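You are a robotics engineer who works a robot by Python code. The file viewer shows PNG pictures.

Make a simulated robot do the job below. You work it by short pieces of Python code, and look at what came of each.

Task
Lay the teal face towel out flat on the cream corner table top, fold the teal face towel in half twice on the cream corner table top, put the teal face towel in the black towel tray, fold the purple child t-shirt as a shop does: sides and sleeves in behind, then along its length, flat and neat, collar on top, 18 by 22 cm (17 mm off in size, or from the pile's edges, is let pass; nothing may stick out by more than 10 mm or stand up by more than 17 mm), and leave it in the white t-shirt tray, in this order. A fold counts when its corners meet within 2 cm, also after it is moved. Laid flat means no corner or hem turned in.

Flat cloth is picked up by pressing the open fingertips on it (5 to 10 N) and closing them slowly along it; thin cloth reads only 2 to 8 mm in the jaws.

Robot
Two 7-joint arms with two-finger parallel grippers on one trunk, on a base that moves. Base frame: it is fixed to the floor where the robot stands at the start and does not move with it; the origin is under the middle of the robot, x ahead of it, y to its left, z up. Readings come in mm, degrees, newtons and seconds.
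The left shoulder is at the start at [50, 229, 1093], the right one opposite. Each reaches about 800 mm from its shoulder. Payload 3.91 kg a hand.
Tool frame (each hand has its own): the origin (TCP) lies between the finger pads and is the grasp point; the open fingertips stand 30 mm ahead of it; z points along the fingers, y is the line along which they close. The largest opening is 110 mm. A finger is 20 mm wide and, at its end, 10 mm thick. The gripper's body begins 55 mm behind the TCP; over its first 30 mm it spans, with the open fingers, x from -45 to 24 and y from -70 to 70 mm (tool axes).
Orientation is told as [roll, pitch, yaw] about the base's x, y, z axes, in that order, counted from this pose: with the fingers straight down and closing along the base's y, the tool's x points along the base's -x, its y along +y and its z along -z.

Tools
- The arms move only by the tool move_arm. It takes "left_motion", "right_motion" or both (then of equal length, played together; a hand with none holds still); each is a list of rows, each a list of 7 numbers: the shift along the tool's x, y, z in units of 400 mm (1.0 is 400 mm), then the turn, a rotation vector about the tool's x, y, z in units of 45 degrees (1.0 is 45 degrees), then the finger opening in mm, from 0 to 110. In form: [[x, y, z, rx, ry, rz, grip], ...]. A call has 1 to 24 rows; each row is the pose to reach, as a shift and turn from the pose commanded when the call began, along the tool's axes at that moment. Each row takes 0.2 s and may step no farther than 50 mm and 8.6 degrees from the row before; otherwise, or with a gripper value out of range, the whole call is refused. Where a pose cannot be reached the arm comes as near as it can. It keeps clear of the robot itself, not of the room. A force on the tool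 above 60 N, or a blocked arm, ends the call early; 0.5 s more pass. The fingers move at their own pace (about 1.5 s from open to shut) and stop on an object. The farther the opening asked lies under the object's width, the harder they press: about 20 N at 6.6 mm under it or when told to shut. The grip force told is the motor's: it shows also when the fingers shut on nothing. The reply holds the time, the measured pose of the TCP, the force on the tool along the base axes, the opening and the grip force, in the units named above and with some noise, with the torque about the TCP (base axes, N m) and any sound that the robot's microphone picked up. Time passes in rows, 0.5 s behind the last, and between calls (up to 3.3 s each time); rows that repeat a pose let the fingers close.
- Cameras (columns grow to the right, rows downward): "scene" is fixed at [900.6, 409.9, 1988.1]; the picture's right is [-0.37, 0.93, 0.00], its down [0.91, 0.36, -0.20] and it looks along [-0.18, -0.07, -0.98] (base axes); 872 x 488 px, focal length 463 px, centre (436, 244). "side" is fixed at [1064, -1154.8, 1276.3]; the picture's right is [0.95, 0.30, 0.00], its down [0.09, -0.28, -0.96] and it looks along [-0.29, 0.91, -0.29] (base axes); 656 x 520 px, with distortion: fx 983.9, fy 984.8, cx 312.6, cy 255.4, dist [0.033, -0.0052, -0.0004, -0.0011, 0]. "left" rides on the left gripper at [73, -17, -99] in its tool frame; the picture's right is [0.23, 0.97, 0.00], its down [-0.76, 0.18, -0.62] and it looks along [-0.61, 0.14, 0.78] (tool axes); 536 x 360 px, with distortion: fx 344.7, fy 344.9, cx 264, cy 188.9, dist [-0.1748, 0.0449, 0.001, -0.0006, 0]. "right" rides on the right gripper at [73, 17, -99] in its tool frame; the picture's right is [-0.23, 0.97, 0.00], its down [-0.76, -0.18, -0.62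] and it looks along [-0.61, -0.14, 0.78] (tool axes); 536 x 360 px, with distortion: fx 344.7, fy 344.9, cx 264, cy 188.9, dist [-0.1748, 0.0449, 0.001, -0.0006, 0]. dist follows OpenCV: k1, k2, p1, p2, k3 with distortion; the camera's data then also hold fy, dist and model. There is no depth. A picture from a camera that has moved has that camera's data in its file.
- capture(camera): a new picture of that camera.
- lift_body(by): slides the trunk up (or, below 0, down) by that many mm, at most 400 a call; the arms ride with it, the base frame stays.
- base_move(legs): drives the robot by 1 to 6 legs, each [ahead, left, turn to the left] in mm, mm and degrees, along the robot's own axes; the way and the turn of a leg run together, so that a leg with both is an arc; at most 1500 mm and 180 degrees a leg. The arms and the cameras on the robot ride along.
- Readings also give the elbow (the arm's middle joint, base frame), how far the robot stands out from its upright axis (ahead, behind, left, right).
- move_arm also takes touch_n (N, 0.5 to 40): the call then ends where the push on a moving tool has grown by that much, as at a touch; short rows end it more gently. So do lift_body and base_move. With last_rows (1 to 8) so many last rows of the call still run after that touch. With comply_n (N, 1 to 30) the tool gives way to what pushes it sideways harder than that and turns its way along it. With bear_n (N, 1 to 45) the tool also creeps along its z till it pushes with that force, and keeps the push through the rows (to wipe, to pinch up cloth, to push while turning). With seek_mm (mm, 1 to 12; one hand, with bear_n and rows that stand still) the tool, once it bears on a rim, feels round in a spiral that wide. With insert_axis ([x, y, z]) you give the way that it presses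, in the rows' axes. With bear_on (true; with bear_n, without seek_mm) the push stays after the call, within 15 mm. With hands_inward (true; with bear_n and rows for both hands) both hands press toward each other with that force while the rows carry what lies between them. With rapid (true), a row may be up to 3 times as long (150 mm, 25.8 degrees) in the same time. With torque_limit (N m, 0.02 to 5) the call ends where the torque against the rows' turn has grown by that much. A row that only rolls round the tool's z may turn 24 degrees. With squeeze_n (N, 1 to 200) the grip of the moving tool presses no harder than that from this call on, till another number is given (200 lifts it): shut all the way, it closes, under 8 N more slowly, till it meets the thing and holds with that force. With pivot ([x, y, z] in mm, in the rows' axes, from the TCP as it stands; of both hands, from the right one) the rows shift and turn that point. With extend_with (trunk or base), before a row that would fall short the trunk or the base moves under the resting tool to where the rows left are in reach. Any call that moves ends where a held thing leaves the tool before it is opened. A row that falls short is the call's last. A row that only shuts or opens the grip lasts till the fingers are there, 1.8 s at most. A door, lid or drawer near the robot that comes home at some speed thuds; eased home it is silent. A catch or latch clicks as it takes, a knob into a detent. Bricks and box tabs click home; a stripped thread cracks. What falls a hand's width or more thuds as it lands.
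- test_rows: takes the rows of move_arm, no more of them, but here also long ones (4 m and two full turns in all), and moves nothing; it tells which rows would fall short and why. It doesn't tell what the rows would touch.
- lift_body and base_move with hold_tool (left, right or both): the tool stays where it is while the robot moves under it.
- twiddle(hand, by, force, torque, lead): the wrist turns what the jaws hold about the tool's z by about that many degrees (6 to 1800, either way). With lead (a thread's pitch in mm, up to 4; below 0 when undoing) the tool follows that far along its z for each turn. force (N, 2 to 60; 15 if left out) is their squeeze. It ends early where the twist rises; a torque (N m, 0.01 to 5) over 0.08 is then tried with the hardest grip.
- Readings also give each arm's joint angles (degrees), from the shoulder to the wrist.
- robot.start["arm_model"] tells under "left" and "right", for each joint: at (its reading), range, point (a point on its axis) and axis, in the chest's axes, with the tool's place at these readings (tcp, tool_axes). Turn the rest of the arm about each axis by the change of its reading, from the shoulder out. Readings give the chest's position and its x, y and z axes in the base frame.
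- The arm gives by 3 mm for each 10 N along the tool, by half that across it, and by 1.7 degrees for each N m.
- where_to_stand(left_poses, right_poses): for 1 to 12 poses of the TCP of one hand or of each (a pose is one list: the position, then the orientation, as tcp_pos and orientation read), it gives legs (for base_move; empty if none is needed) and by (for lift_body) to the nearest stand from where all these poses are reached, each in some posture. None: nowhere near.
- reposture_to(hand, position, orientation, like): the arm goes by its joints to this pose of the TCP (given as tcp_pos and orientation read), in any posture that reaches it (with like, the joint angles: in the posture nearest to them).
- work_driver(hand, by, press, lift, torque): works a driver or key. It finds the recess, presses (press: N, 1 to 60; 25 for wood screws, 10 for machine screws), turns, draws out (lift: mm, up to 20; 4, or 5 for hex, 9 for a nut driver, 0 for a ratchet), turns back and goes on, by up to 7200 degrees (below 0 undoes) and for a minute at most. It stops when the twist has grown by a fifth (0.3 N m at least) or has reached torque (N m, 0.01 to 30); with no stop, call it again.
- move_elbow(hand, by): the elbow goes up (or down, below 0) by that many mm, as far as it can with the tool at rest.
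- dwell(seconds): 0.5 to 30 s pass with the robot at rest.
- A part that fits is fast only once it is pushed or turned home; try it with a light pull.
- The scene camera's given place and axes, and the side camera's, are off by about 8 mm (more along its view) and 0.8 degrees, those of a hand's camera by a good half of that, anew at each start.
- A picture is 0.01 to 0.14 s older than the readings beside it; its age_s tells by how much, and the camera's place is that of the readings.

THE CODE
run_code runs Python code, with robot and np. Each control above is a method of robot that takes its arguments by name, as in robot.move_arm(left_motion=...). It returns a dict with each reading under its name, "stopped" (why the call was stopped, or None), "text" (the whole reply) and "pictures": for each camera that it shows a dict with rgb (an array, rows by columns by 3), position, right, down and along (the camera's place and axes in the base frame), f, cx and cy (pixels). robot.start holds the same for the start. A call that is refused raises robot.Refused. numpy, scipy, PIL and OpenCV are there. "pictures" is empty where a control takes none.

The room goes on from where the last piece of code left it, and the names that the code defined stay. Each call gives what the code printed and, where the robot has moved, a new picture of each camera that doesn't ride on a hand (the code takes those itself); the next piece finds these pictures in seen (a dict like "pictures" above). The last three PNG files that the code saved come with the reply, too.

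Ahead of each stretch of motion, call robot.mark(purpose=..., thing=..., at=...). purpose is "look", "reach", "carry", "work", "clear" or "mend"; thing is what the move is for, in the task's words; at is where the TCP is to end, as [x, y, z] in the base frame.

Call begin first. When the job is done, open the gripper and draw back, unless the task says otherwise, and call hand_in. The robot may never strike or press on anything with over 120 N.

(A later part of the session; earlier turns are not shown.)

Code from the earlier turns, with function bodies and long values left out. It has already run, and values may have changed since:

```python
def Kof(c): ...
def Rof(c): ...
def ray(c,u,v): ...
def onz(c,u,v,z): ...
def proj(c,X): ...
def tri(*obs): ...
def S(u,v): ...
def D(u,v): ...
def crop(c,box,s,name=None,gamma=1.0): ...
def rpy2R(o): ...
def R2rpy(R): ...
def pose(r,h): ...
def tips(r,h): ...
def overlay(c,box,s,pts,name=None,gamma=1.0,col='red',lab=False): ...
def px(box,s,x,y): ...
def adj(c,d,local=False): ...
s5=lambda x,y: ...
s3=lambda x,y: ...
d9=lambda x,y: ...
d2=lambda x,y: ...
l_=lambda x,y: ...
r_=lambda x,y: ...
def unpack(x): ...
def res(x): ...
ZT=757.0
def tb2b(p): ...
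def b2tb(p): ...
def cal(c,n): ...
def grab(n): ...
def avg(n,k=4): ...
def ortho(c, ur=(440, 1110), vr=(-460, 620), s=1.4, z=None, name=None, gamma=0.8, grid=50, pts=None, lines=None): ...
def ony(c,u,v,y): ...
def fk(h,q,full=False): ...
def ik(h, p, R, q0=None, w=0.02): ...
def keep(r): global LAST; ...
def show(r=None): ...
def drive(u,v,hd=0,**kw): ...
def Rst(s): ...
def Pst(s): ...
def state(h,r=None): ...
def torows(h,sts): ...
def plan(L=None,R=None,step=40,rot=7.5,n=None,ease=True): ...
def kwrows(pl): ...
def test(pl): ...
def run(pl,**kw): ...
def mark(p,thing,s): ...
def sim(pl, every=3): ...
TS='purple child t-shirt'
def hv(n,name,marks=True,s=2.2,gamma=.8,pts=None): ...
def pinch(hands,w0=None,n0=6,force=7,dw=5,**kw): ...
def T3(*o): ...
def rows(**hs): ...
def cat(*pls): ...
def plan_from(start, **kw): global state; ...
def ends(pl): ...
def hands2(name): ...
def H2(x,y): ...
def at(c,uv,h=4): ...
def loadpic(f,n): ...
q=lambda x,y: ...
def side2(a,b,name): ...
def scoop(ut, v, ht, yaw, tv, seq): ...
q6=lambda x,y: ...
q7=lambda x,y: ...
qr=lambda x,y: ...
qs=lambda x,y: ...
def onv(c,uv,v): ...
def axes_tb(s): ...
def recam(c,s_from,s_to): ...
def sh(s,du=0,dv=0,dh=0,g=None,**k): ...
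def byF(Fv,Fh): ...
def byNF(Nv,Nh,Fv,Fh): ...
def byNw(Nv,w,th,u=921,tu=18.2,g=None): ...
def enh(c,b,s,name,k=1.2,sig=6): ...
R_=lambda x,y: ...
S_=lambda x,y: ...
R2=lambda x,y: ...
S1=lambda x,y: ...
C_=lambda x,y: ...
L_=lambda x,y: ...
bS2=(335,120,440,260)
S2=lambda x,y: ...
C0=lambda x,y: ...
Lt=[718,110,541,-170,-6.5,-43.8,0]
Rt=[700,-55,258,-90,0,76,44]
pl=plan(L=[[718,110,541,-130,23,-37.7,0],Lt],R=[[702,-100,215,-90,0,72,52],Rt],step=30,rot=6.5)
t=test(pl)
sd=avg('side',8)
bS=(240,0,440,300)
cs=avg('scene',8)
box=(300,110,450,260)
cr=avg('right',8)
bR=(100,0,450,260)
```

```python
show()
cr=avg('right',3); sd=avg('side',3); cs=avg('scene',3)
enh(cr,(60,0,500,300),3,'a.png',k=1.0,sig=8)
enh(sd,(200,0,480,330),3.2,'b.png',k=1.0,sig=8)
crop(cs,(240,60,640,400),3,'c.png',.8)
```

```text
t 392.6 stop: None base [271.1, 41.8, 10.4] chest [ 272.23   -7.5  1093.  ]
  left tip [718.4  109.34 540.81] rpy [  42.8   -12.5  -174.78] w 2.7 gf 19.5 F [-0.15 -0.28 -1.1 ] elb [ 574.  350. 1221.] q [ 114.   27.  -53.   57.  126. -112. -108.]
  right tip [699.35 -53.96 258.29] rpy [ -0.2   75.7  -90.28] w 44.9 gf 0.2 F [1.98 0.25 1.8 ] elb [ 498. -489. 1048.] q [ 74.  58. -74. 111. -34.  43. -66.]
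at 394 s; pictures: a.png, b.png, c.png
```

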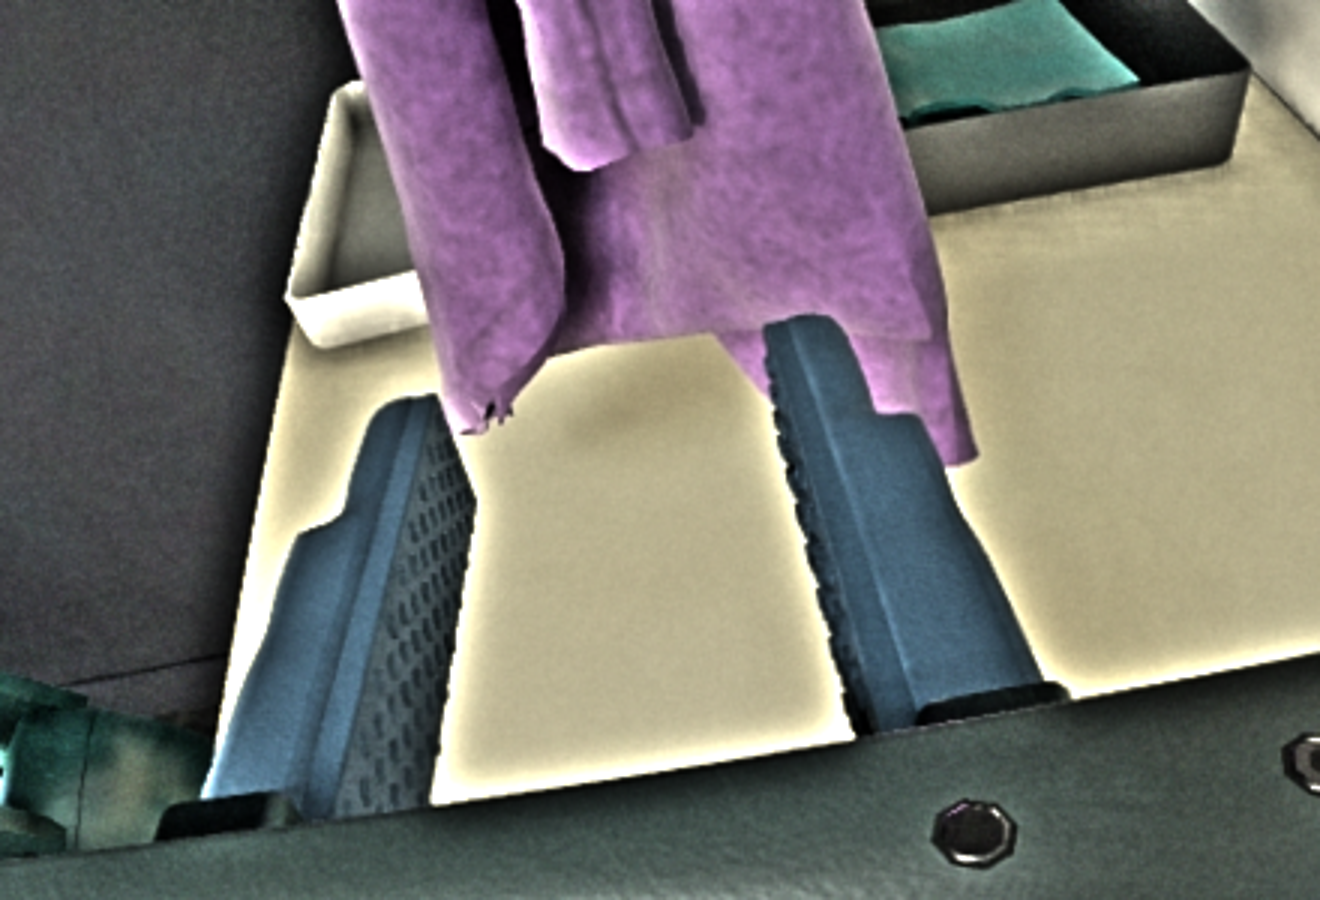

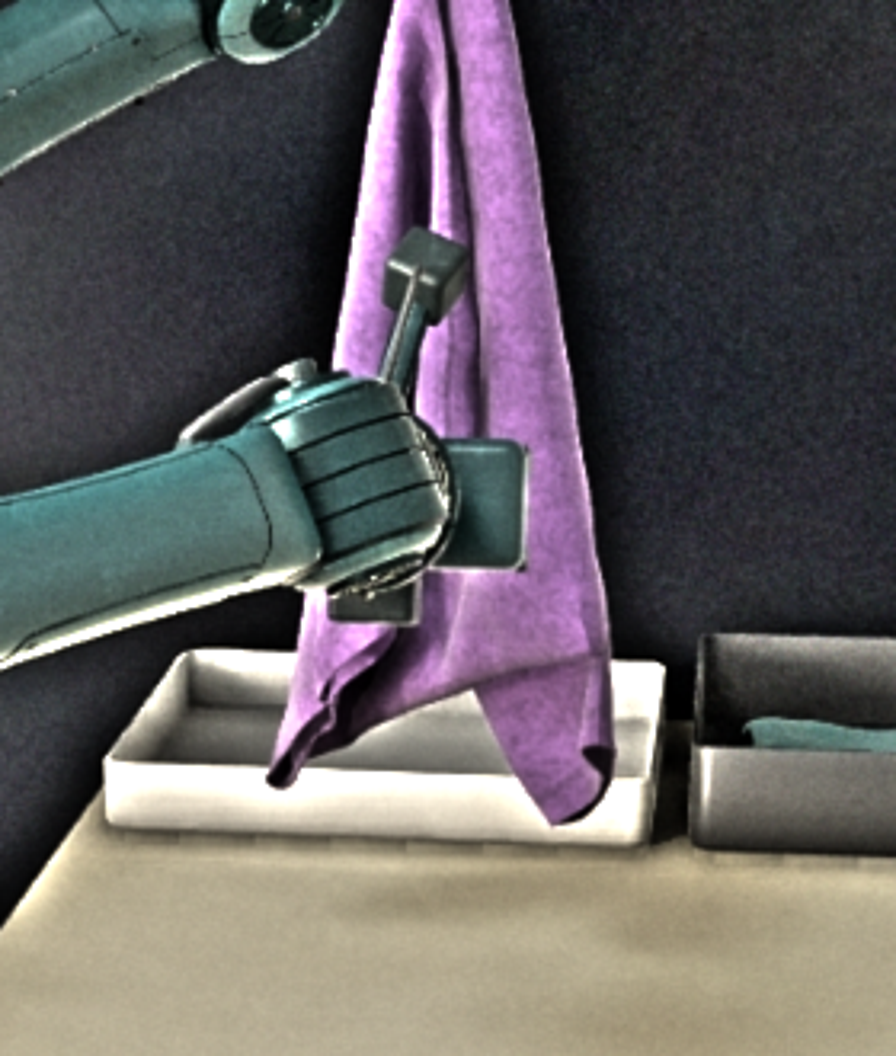

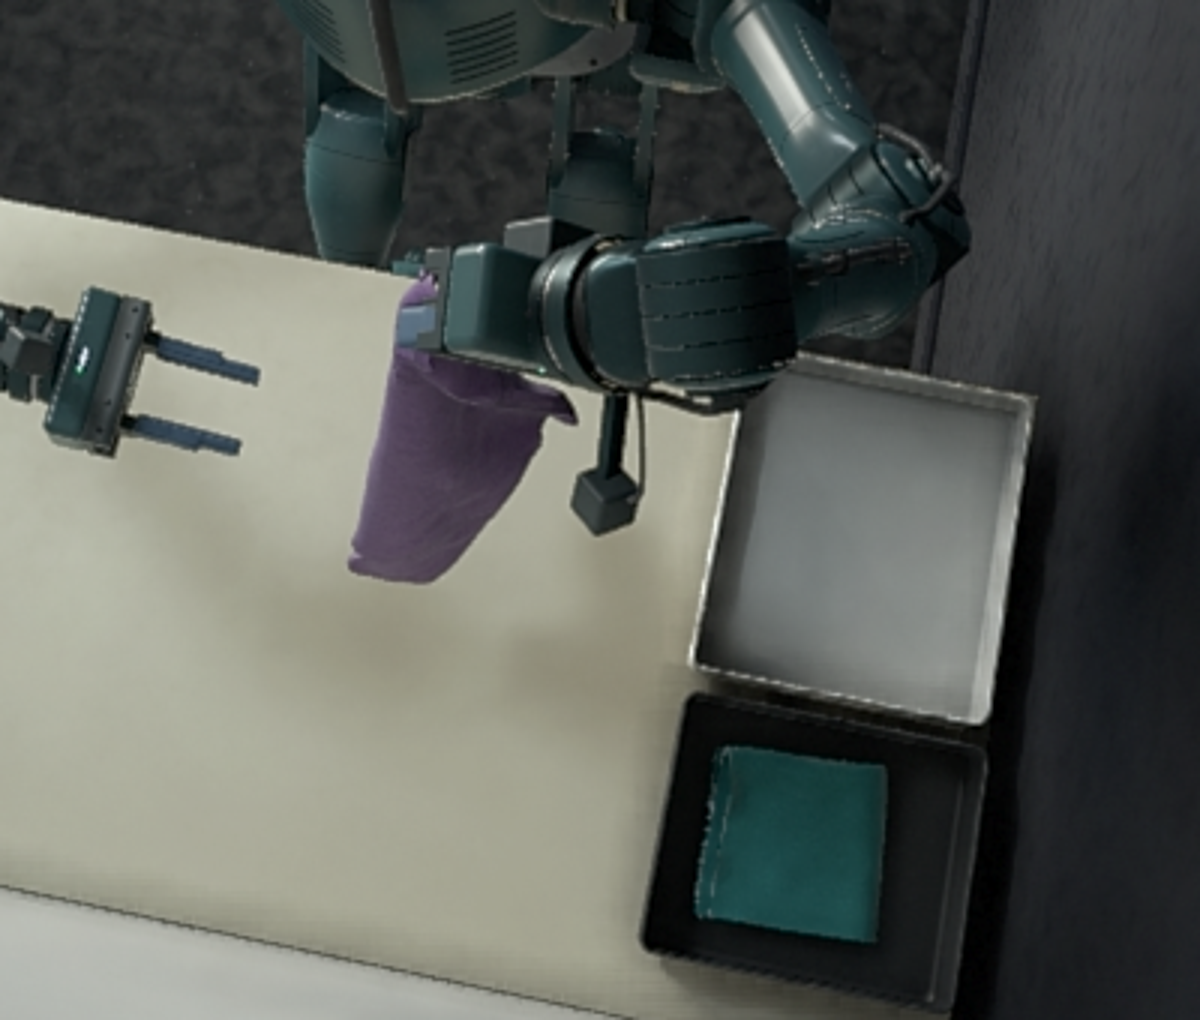

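```python
bR=(60,0,500,300); 
for nm,p in (('seam-hem',(633,152)),('left edge',(545,150)),('low',(585,168)),('right edge',(692,135)),('seam top',(597,10)),('left top',(520,5)),('right top',(655,5)),('lobe -u inner',(563,270)),('lobe -u inner top',(495,20))):
    print(nm,[onv(cr,px(bR,3,*p),v).round() for v in (20,42,65,90)])
bS=(200,0,480,330)
for nm,p in (('seam',(447,430)),('seam2',(437,320)),('flap right',(478,430)),('flap left',(410,425))):
    print(nm,[onv(sd,px(bS,3.2,*p),v).round() for v in (20,42,65,90)])
print(b2tb(cr['position'])-[0,0,ZT])
bC=(240,60,640,400)
for nm,p in (('left edge',(400,300)),('l2',(395,350)),('l3',(375,450)),('l4',(352,545))):
    print(nm,[at(cs,px(bC,3,*p),h).round() for h in (120,180,240,300)])
```

```text
seam-hem [array([706.,  20., 253.]), array([705.,  42., 240.]), array([704.,  65., 227.]), array([703.,  90., 212.])]
left edge [array([690.,  20., 258.]), array([687.,  42., 246.]), array([684.,  65., 233.]), array([681.,  90., 219.])]
low [array([697.,  20., 252.]), array([695.,  42., 239.]), array([692.,  65., 226.]), array([690.,  90., 211.])]
right edge [array([718.,  20., 254.]), array([718.,  42., 241.]), array([719.,  65., 228.]), array([719.,  90., 214.])]
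seam top [array([706.,  20., 282.]), array([705.,  42., 273.]), array([704.,  65., 263.]), array([703.,  90., 253.])]
left top [array([694.,  20., 286.]), array([691.,  42., 278.]), array([688.,  65., 268.]), array([685.,  90., 259.])]
right top [array([716.,  20., 280.]), array([716.,  42., 271.]), array([717.,  65., 261.]), array([717.,  90., 251.])]
lobe -u inner [array([687.,  20., 230.]), array([683.,  42., 214.]), array([679.,  65., 198.]), array([675.,  90., 180.])]
lobe -u inner top [array([689.,  20., 285.]), array([686.,  42., 276.]), array([682.,  65., 267.]), array([679.,  90., 257.])]
seam [array([710.,  20., 279.]), array([708.,  42., 275.]), array([705.,  65., 271.]), array([703.,  90., 267.])]
seam2 [array([705.,  20., 326.]), array([703.,  42., 323.]), array([701.,  65., 320.]), array([698.,  90., 316.])]
flap right [array([723.,  20., 279.]), array([721.,  42., 275.]), array([719.,  65., 271.]), array([717.,  90., 267.])]
flap left [array([694.,  20., 281.]), array([691.,  42., 277.]), array([689.,  65., 273.]), array([686.,  90., 269.])]
[ 714.99 -158.99  356.96]
left edge [array([542.,   3.]), array([564.,  16.]), array([587.,  29.]), array([609.,  42.])]
l2 [array([587.,   9.]), array([607.,  22.]), array([627.,  34.]), array([647.,  47.])]
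l3 [array([676.,  12.]), array([691.,  25.]), array([706.,  37.]), array([722.,  50.])]
l4 [array([759.,  12.]), array([770.,  25.]), array([781.,  37.]), array([791.,  50.])]
at 394 s; pictures: none, as the robot has not moved
```

```python
cr0=cr
s=[705,8,254,-90,0,76,40]
mark('reach','purple child t-shirt hem corner',sh(s,dv=50))
pl=plan(R=[s]); r=run(pl); show()
cr=avg('right',3); enh(cr,(60,0,500,300),3,'a.png',k=1.0,sig=8)
cs=avg('scene',2); crop(cs,(280,100,480,280),6,'c.png',.8)
```

```text
t 394.9 stop: None base [271.1, 41.8, 10.4] chest [ 272.33   -7.52 1093.  ]
  left tip [718.44 109.33 540.91] rpy [  42.8   -12.5  -174.68] w 2.7 gf 19.6 F [-0.17 -0.38 -1.2 ] elb [ 574.  350. 1221.] q [ 114.   27.  -53.   57.  126. -112. -108.]
  right tip [705.94   7.3  254.24] rpy [  0.6   76.2  -89.38] w 41.0 gf 0.1 F [ 2.3  -0.21  2.1 ] elb [ 537. -454. 1043.] q [ 76.  48. -78. 109. -40.  35. -61.]
at 395 s; pictures: scene, side, a.png, c.png
```

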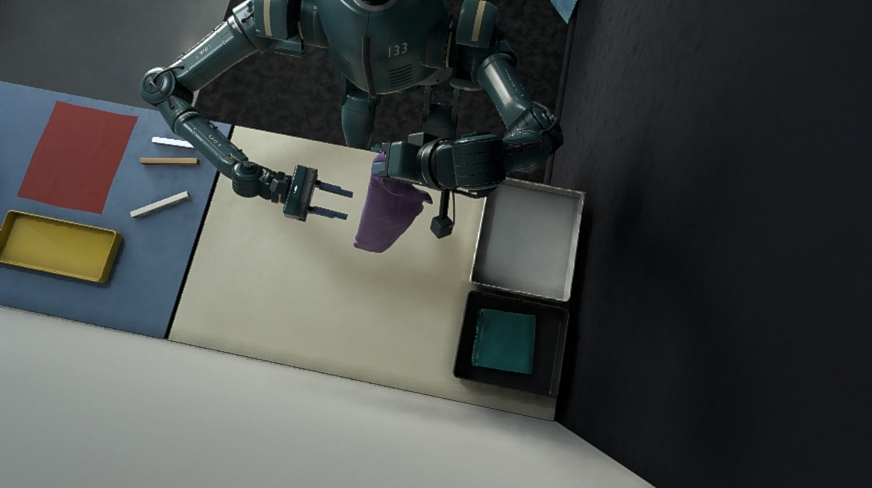

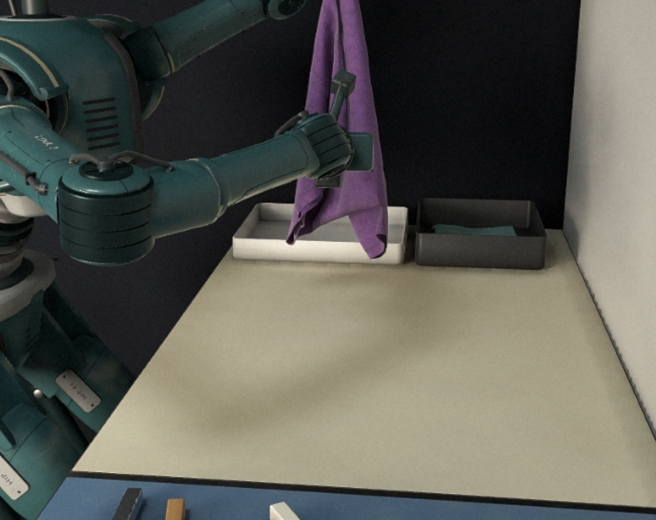

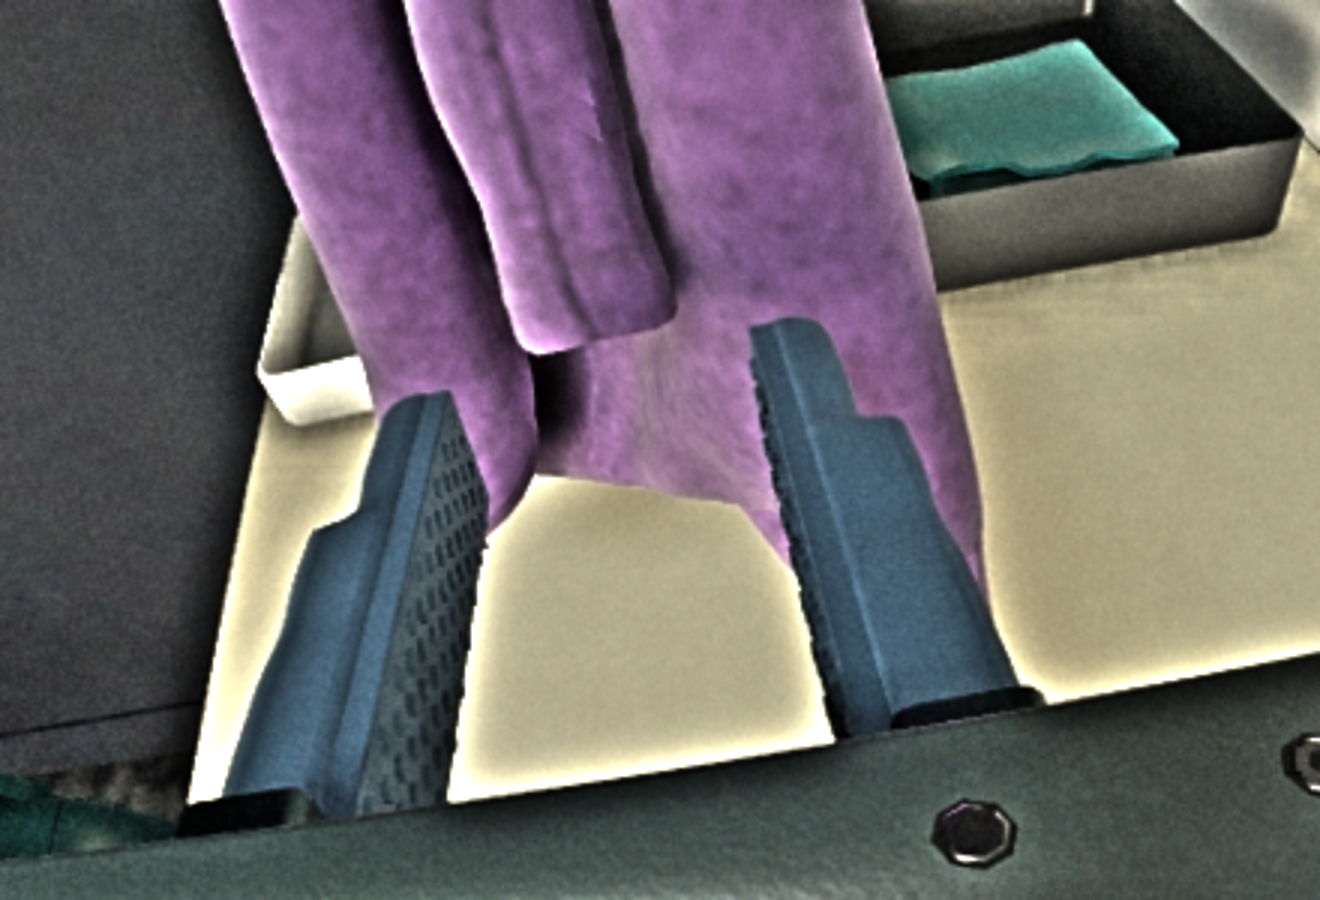

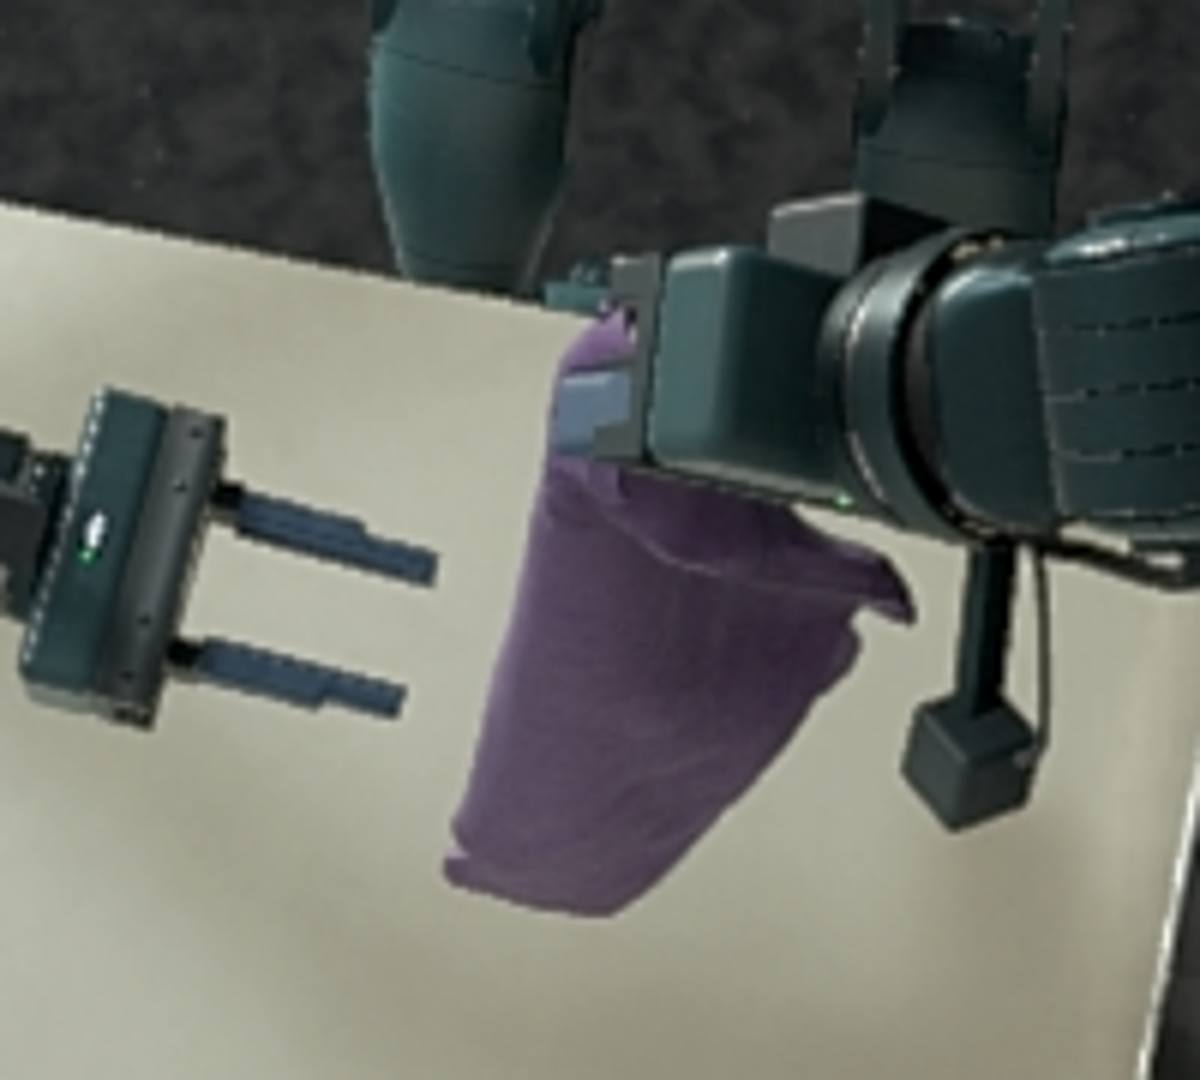

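```python
for nm,p0,p1 in (('seam-hem',(635,152),(592,340)),('left low',(585,168),(535,353)),('right',(692,135),(675,315))):
    print(nm,T3((cr0,*px(bR,3,*p0)),(cr,*px(bR,3,*p1))))
for nm,p in (('seam-hem',(592,340)),('seam 1',(555,250)),('seam 2',(520,120)),('seam3',(487,5)),('lobe in',(532,380)),('lobe in 2',(480,230))):
    print(nm,[onv(cr,px(bR,3,*p),v).round() for v in (30,42,55,70)])
```

```text
seam-hem (array([704.45,  26.32, 250.56]), [2.4, 2.4])
left low (array([693.96,  30.75, 246.92]), [2.0, 2.0])
right (array([716.78,  34.96, 245.84]), [1.6, 1.6])
seam-hem [array([702.,  30., 249.]), array([700.,  42., 239.]), array([698.,  55., 229.]), array([696.,  70., 217.])]
seam 1 [array([701.,  30., 267.]), array([699.,  42., 259.]), array([697.,  55., 250.]), array([694.,  70., 240.])]
seam 2 [array([701.,  30., 288.]), array([700.,  42., 282.]), array([698.,  55., 275.]), array([695.,  70., 268.])]
seam3 [array([702.,  30., 304.]), array([700.,  42., 300.]), array([698.,  55., 295.]), array([696.,  70., 289.])]
lobe in [array([690.,  30., 243.]), array([688.,  42., 233.]), array([684.,  55., 222.]), array([681.,  70., 209.])]
lobe in 2 [array([691.,  30., 273.]), array([688.,  42., 266.]), array([685.,  55., 258.]), array([682.,  70., 248.])]
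at 395 s; pictures: none, as the robot has not moved
```

```python
cr1=cr
s=[704.5,47,259,-90,0,76,31]
pl=plan(R=[s],step=20); r=run(pl); show()
cr=avg('right',3); enh(cr,(60,0,500,300),3,'a.png',k=1.0,sig=8)
```

```text
t 396.2 stop: None base [271.1, 41.8, 10.4] chest [ 272.23   -7.5  1093.2 ]
  left tip [718.45 109.42 540.92] rpy [  42.8   -12.6  -174.58] w 2.7 gf 19.5 F [-0.25 -0.26 -1.1 ] elb [ 574.  351. 1221.] q [ 114.   28.  -53.   57.  126. -112. -108.]
  right tip [703.18  47.32 258.39] rpy [  0.5   76.1  -89.38] w 32.4 gf 0.1 F [2.17 0.22 2.2 ] elb [ 561. -431. 1054.] q [ 80.  42. -82. 109. -42.  30. -57.]
at 397 s; pictures: scene, side, a.png
```

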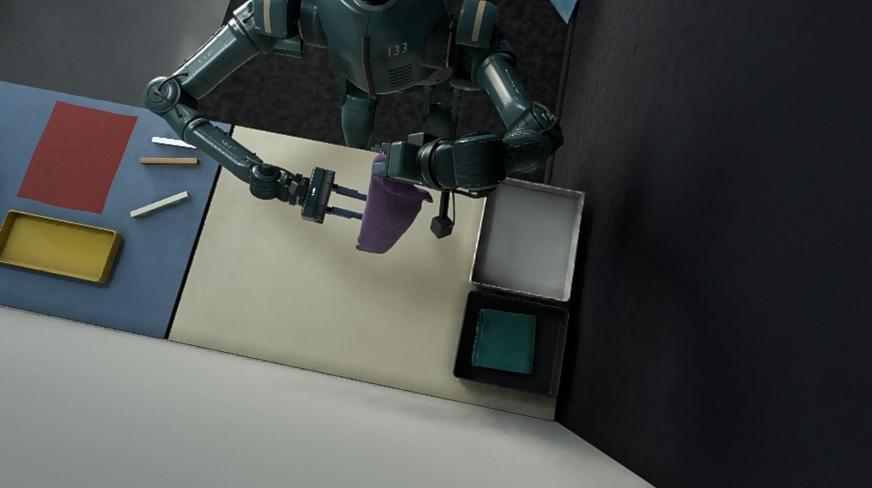

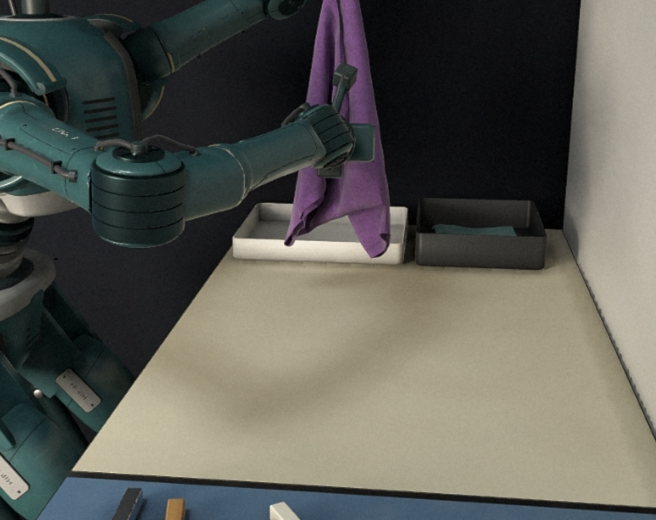

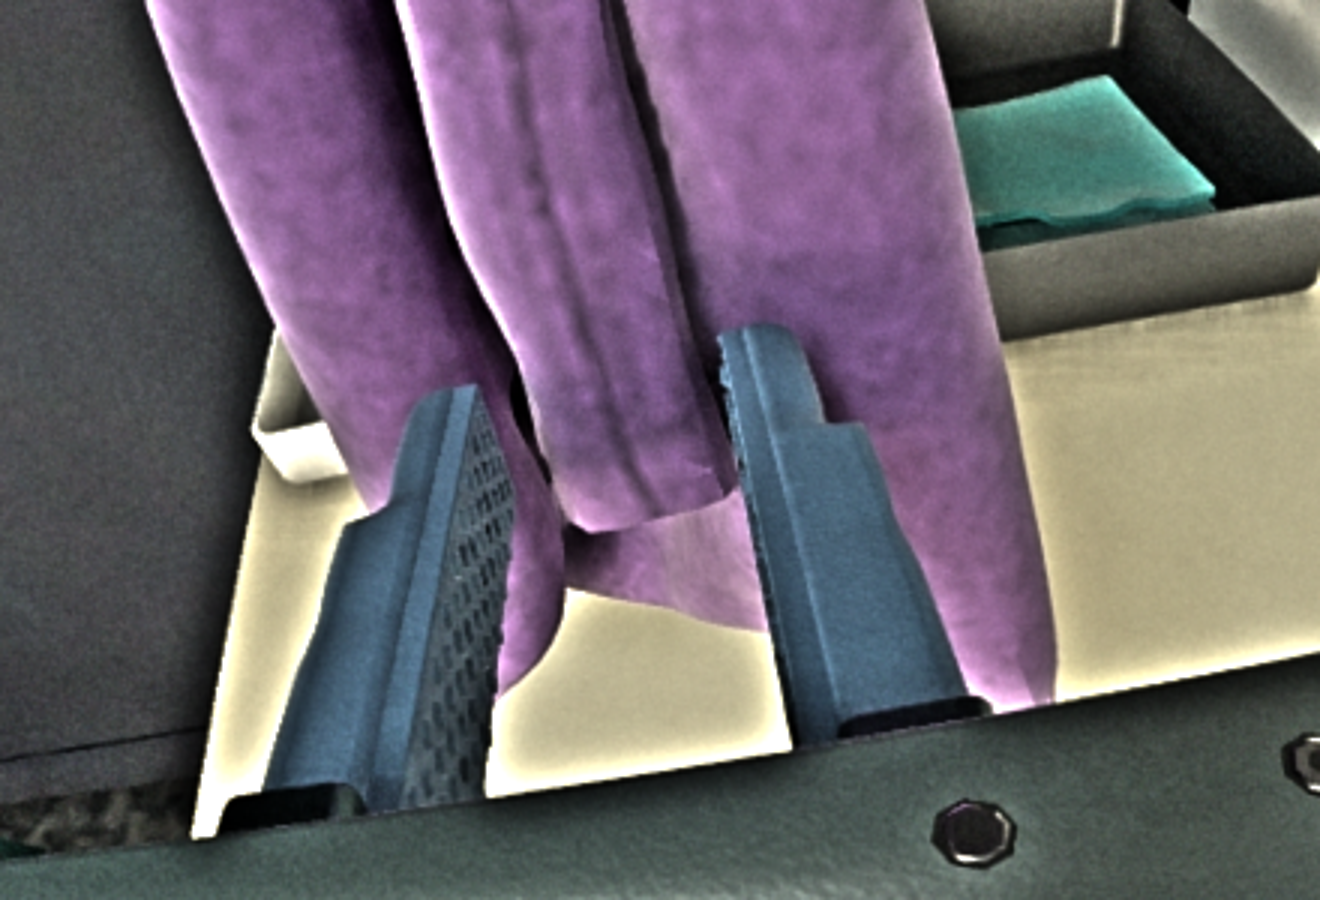

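```python
print(T3((cr1,*px(bR,3,592,340)),(cr,*px(bR,3,660,515))))
print(T3((cr0,*px(bR,3,635,152)),(cr,*px(bR,3,660,515))))
print(T3((cr1,*px(bR,3,530,130)),(cr,*px(bR,3,548,215))))
for nm,p in (('seam-hem',(660,515)),('seam 1',(600,360)),('seam 2',(548,215)),('tipL top',(474,385)),('tipR top',(722,335)),('tipL bot',(512,495))):
    print(nm,[onv(cr,px(bR,3,*p),v).round() for v in (30,36,42,48,55)])
cs=avg('scene',3); crop(cs,(320,140,440,260),9,'c.png',.8)
```

```text
(array([703.09,  42.16, 239.76]), [3.1, 3.1])
(array([705.91,  43.11, 239.52]), [0.1, 0.1])
(array([681.52, 176.88, 210.41]), [0.8, 0.8])
seam-hem [array([708.,  30., 255.]), array([707.,  36., 248.]), array([706.,  42., 241.]), array([705.,  48., 234.]), array([704.,  55., 226.])]
seam 1 [array([706.,  30., 282.]), array([705.,  36., 277.]), array([704.,  42., 272.]), array([703.,  48., 267.]), array([702.,  55., 261.])]
seam 2 [array([706.,  30., 302.]), array([705.,  36., 298.]), array([704.,  42., 294.]), array([703.,  48., 291.]), array([702.,  55., 286.])]
tipL top [array([692.,  30., 283.]), array([690.,  36., 277.]), array([688.,  42., 272.]), array([686.,  48., 267.]), array([684.,  55., 262.])]
tipR top [array([720.,  30., 282.]), array([720.,  36., 277.]), array([720.,  42., 272.]), array([720.,  48., 267.]), array([720.,  55., 261.])]
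tipL bot [array([690.,  30., 264.]), array([688.,  36., 257.]), array([686.,  42., 251.]), array([685.,  48., 245.]), array([682.,  55., 237.])]
at 397 s; pictures: c.png
```

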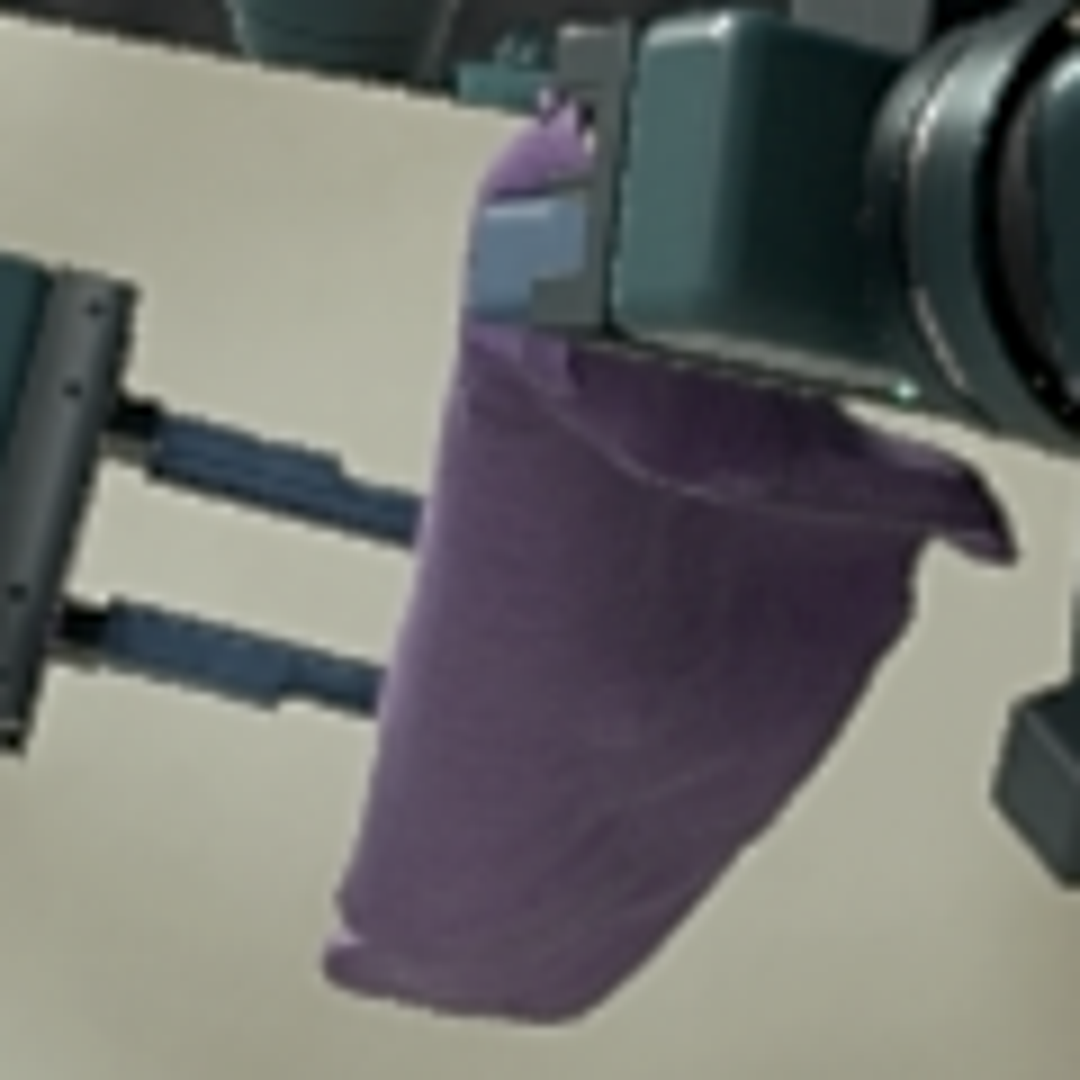

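```python
cr2=cr
s=[705.5,64,249,-90,0,76,27]
pl=plan(R=[s],step=12); r=run(pl); show()
cr=avg('right',3); enh(cr,(60,0,500,300),3,'a.png',k=1.0,sig=8)
```

```text
t 397.9 stop: None base [271.1, 41.8, 10.4] chest [ 272.23   -7.5  1093.2 ]
  left tip [718.32 109.44 540.92] rpy [  42.8   -12.6  -174.68] w 2.7 gf 20.2 F [-0.15 -0.28 -1.1 ] elb [ 574.  350. 1221.] q [ 114.   28.  -53.   57.  126. -112. -108.]
  right tip [705.7   64.1  248.59] rpy [ -1.3   75.7  -91.38] w 26.5 gf 0.1 F [1.94 0.05 1.9 ] elb [ 572. -418. 1052.] q [ 80.  40. -84. 107. -44.  28. -56.]
at 400 s; pictures: scene, side, a.png
```

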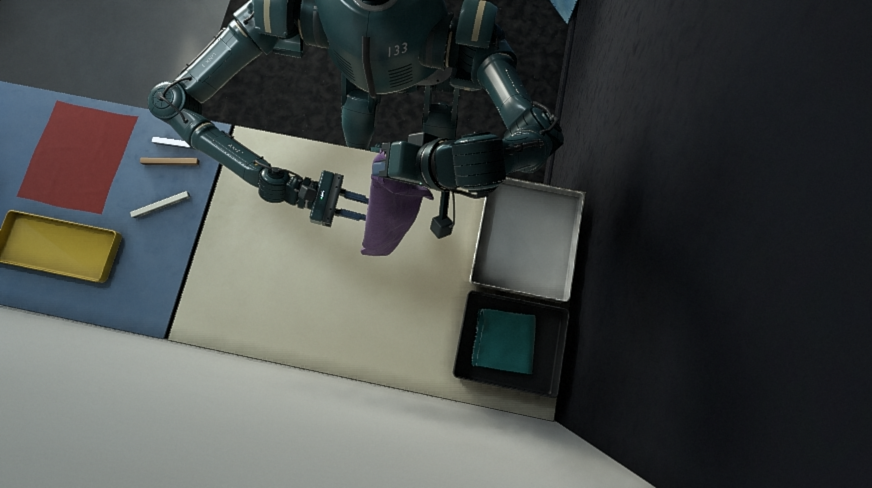

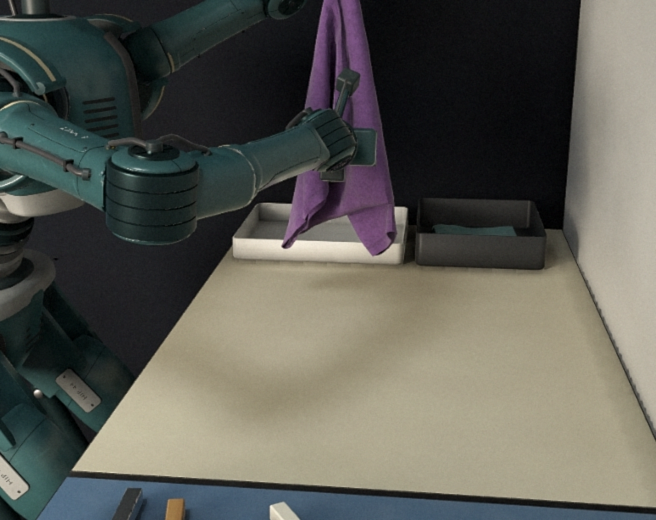

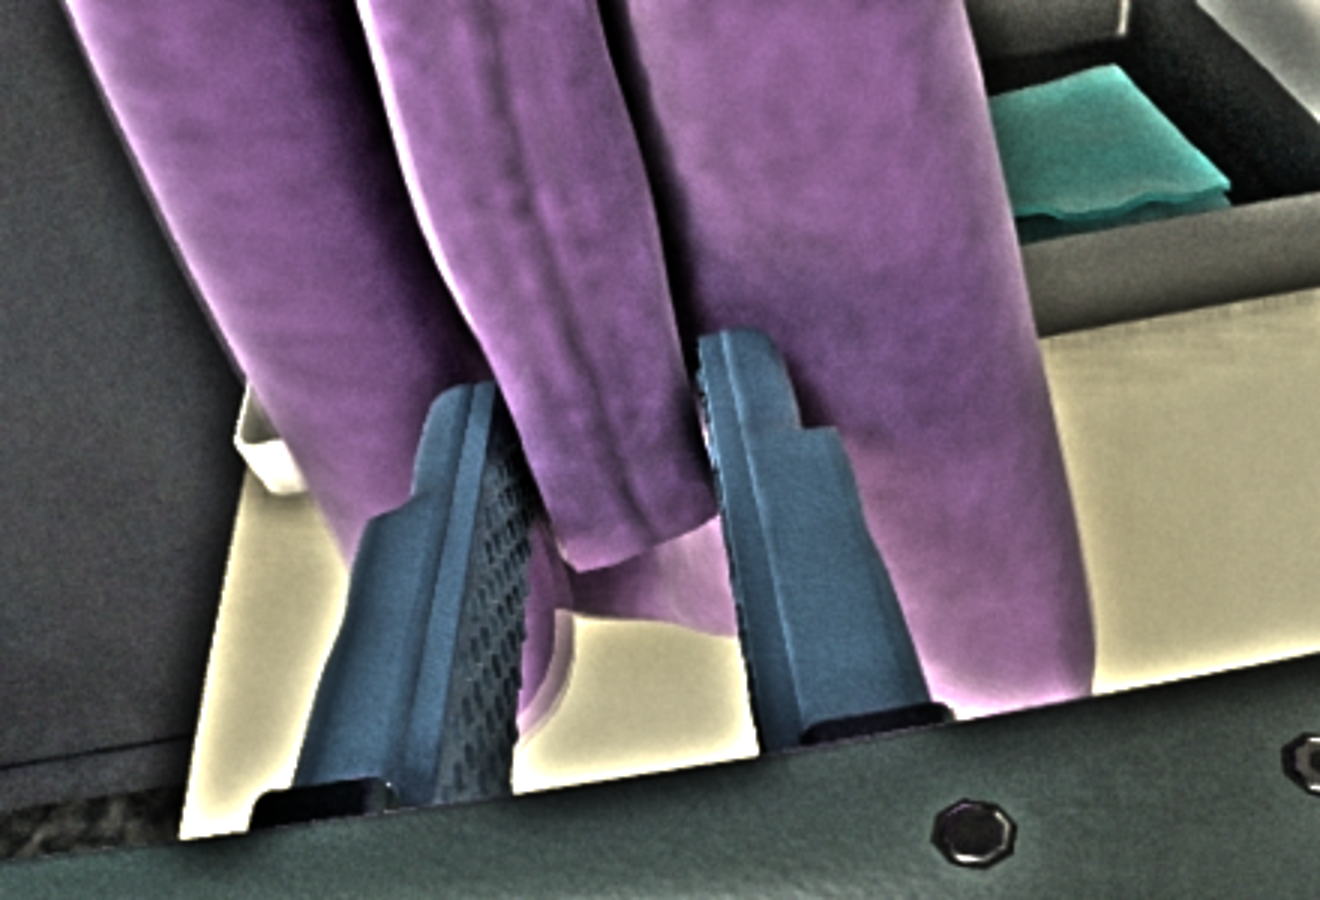

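```python
for nm,p in (('seam-hem',(655,542)),('left low',(578,570)),('right low',(718,515))):
    print(nm,[onv(cr,px(bR,3,*p),v).round() for v in (42,46,50,54,58)])
```

```text
seam-hem [array([709.,  42., 246.]), array([708.,  46., 241.]), array([707.,  50., 236.]), array([707.,  54., 231.]), array([706.,  58., 226.])]
left low [array([698.,  42., 243.]), array([697.,  46., 238.]), array([695.,  50., 233.]), array([694.,  54., 228.]), array([693.,  58., 223.])]
right low [array([717.,  42., 249.]), array([717.,  46., 244.]), array([717.,  50., 239.]), array([717.,  54., 235.]), array([716.,  58., 230.])]
at 400 s; pictures: none, as the robot has not moved
```

```python
s=state('right')
r=run(rows(right=[sh(s,g=0)])); show()
cr=avg('right',2); enh(cr,(60,0,500,300),3,'a.png',k=1.0,sig=8)
cl=avg('left',2); enh(cl,(0,0,536,300),2.5,'b.png',k=1.0,sig=8)
pl=plan(L=[[760,150,548,-130,8,-30,0],[830,200,545,-90,25,-15,0]],R=[[745,-30,330,-90,5,45,0],[830,-75,465,-90,25,10,0]])
t=test(pl); sim(pl,3)
print([round(np.linalg.norm(a[:3]-b[:3])) for a,b in zip(pl['left'],pl['right'])])
```

```text
t 400.8 stop: None base [271.1, 41.8, 10.4] chest [ 272.15   -7.39 1093.4 ]
  left tip [718.42 109.43 540.92] rpy [  42.8   -12.6  -174.68] w 2.7 gf 19.6 F [-0.27 -0.36 -0.9 ] elb [ 574.  351. 1221.] q [ 114.   28.  -53.   57.  126. -112. -108.]
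  right tip [705.71  64.11 248.94] rpy [ -0.3   75.8  -90.38] w 2.7 gf 19.8 F [2.04 0.04 1.5 ] elb [ 572. -418. 1052.] q [ 80.  40. -84. 107. -44.  28. -56.]
12 rows; every row is in reach
left 0 [ 721.  113.  542. -166.   -5.  -43.    0.] q [ 116.   28.  -55.   56.  126. -112. -106.] err 0 0 elb [ 570.  351. 1227.]
left 3 [ 743.  135.  547. -144.    3.  -35.    0.] q [ 125.   27.  -70.   51.  125. -112.  -95.] err 0 0 elb [ 550.  348. 1262.]
left 6 [ 772.  160.  548. -122.   11.  -27.    0.] q [ 130.   26.  -77.   47.  118. -111.  -82.] err 0 0 elb [ 540.  341. 1279.]
left 9 [ 810.  187.  547. -100.   20.  -19.    0.] q [ 132.   25.  -83.   45.  110. -107.  -69.] err 0 0 elb [ 535.  337. 1287.]
left 11 [830. 200. 545. -90.  25. -15.   0.] q [ 132.   25.  -85.   45.  106. -103.  -62.] err 0 0 elb [ 535.  337. 1288.]
right 0 [708.  53. 254. -90.   0.  73.   0.] q [ 84.  41. -85. 107. -44.  30. -53.] err 0 0 elb [ 569. -424. 1067.]
right 3 [728.  -4. 297. -90.   2.  56.   0.] q [102.  44. -90. 104. -49.  47. -41.] err 0 0 elb [ 555. -436. 1142.]
right 6 [758. -42. 353. -90.   7.  38.   0.] q [117.  37. -93.  92. -53.  67. -35.] err 0 0 elb [ 554. -409. 1209.]
right 9 [804. -68. 426. -90.  18.  19.   0.] q [129.  25. -97.  74. -61.  82. -38.] err 0 0 elb [ 549. -349. 1273.]
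right 11 [830. -75. 465. -90.  25.  10.   0.] q [ 133.   17. -100.   63.  -66.   87.  -43.] err 0 0 elb [ 545. -309. 1298.]
[294, 291, 289, 287, 285, 283, 281, 280, 280, 282, 285, 286]
at 402 s; pictures: scene, side, a.png, b.png
```

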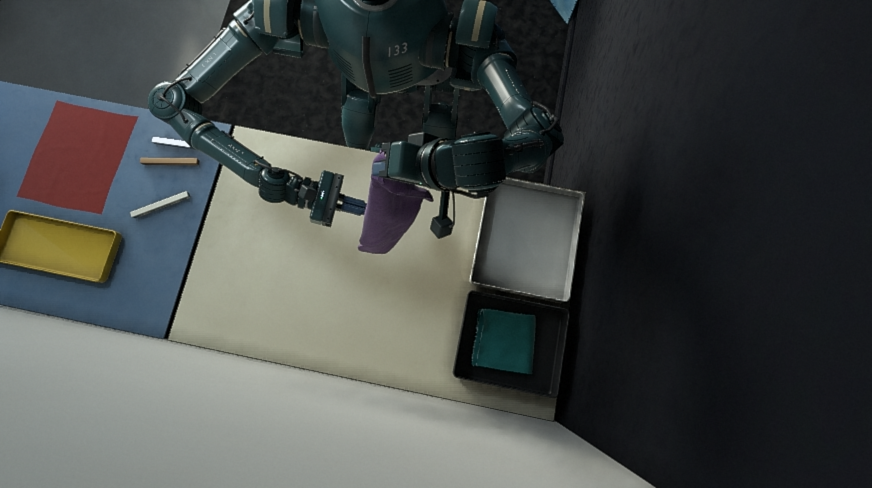

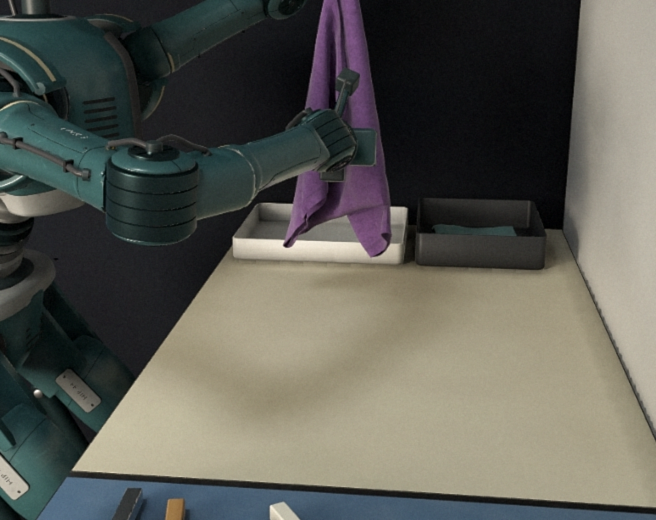

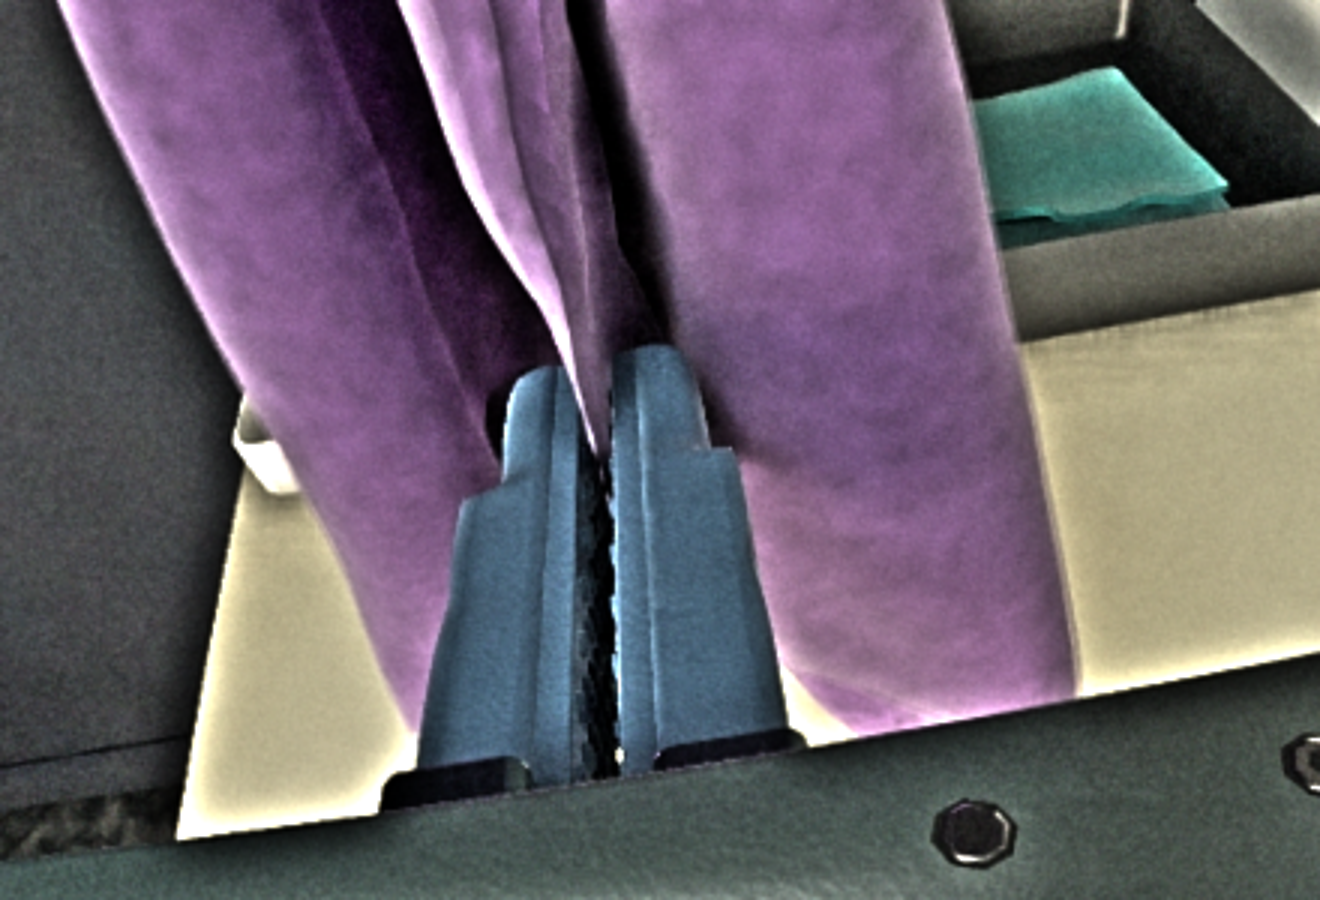

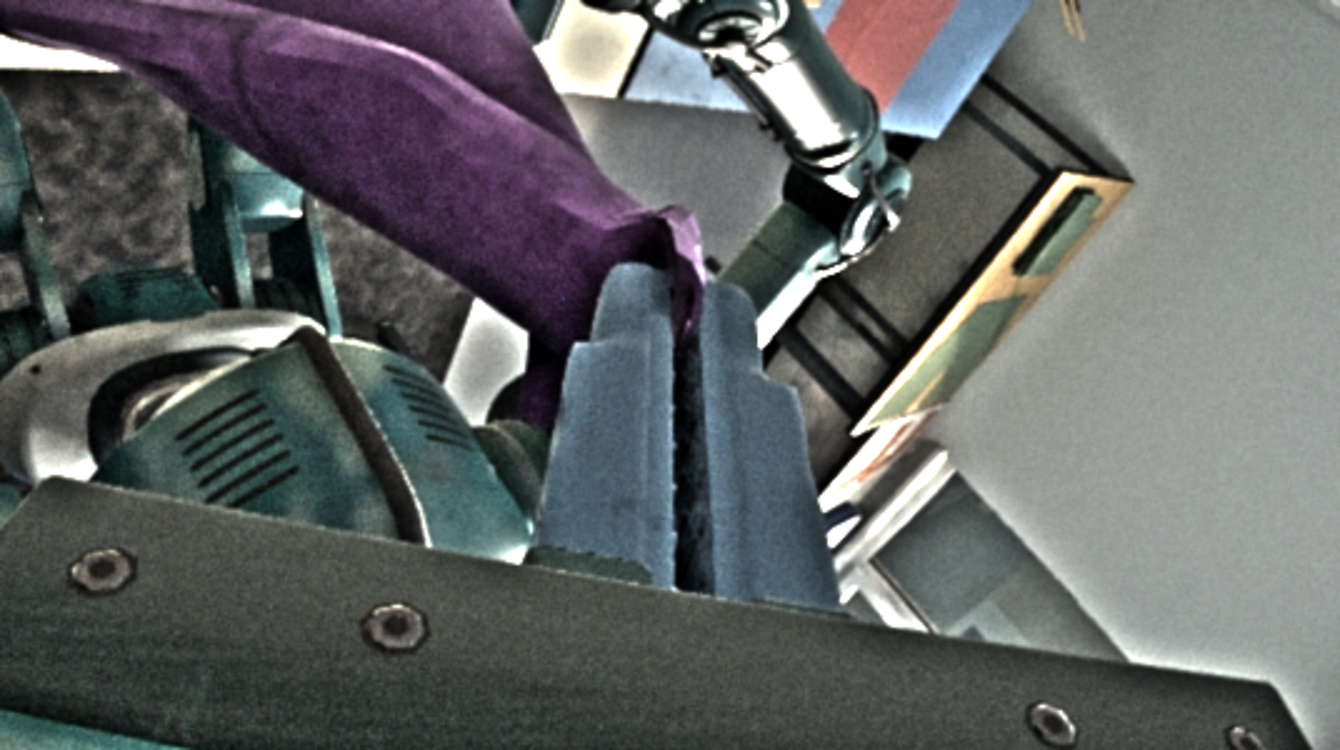

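```python
pl=plan(L=[[760,150,548,-130,8,-30,0],[830,200,545,-90,25,-15,0]],R=[[745,-30,330,-90,5,45,0],[830,-80,465,-90,25,10,0]],n=20)
mark('work','purple child t-shirt: spread it',pl['right'][-1])
r=run(pl); show()
cs=avg('scene',3); crop(cs,(240,90,520,330),4,'c.png',.8)
cr=avg('right',2); cl=avg('left',2)
enh(cr,(0,0,536,300),2.5,'a.png',k=1.0,sig=8); enh(cl,(0,0,536,300),2.5,'b.png',k=1.0,sig=8)
```

```text
t 406.7 stop: None base [271.1, 41.8, 10.4] chest [ 272.31   -7.62 1092.6 ]
  left tip [830.56 200.08 544.66] rpy [ 25.5  -14.3  -93.48] w 2.7 gf 20.2 F [-0.78 -0.37 -0.3 ] elb [ 542.  334. 1281.] q [ 130.   25.  -79.   45.  101. -106.  -62.]
  right tip [830.33 -80.88 464.71] rpy [ 25.1    9.6  -87.68] w 2.7 gf 20.2 F [0.38 0.95 0.6 ] elb [ 546. -313. 1295.] q [133.  18. -99.  63. -67.  88. -44.]
at 412 s; pictures: scene, side, c.png, a.png, b.png
```

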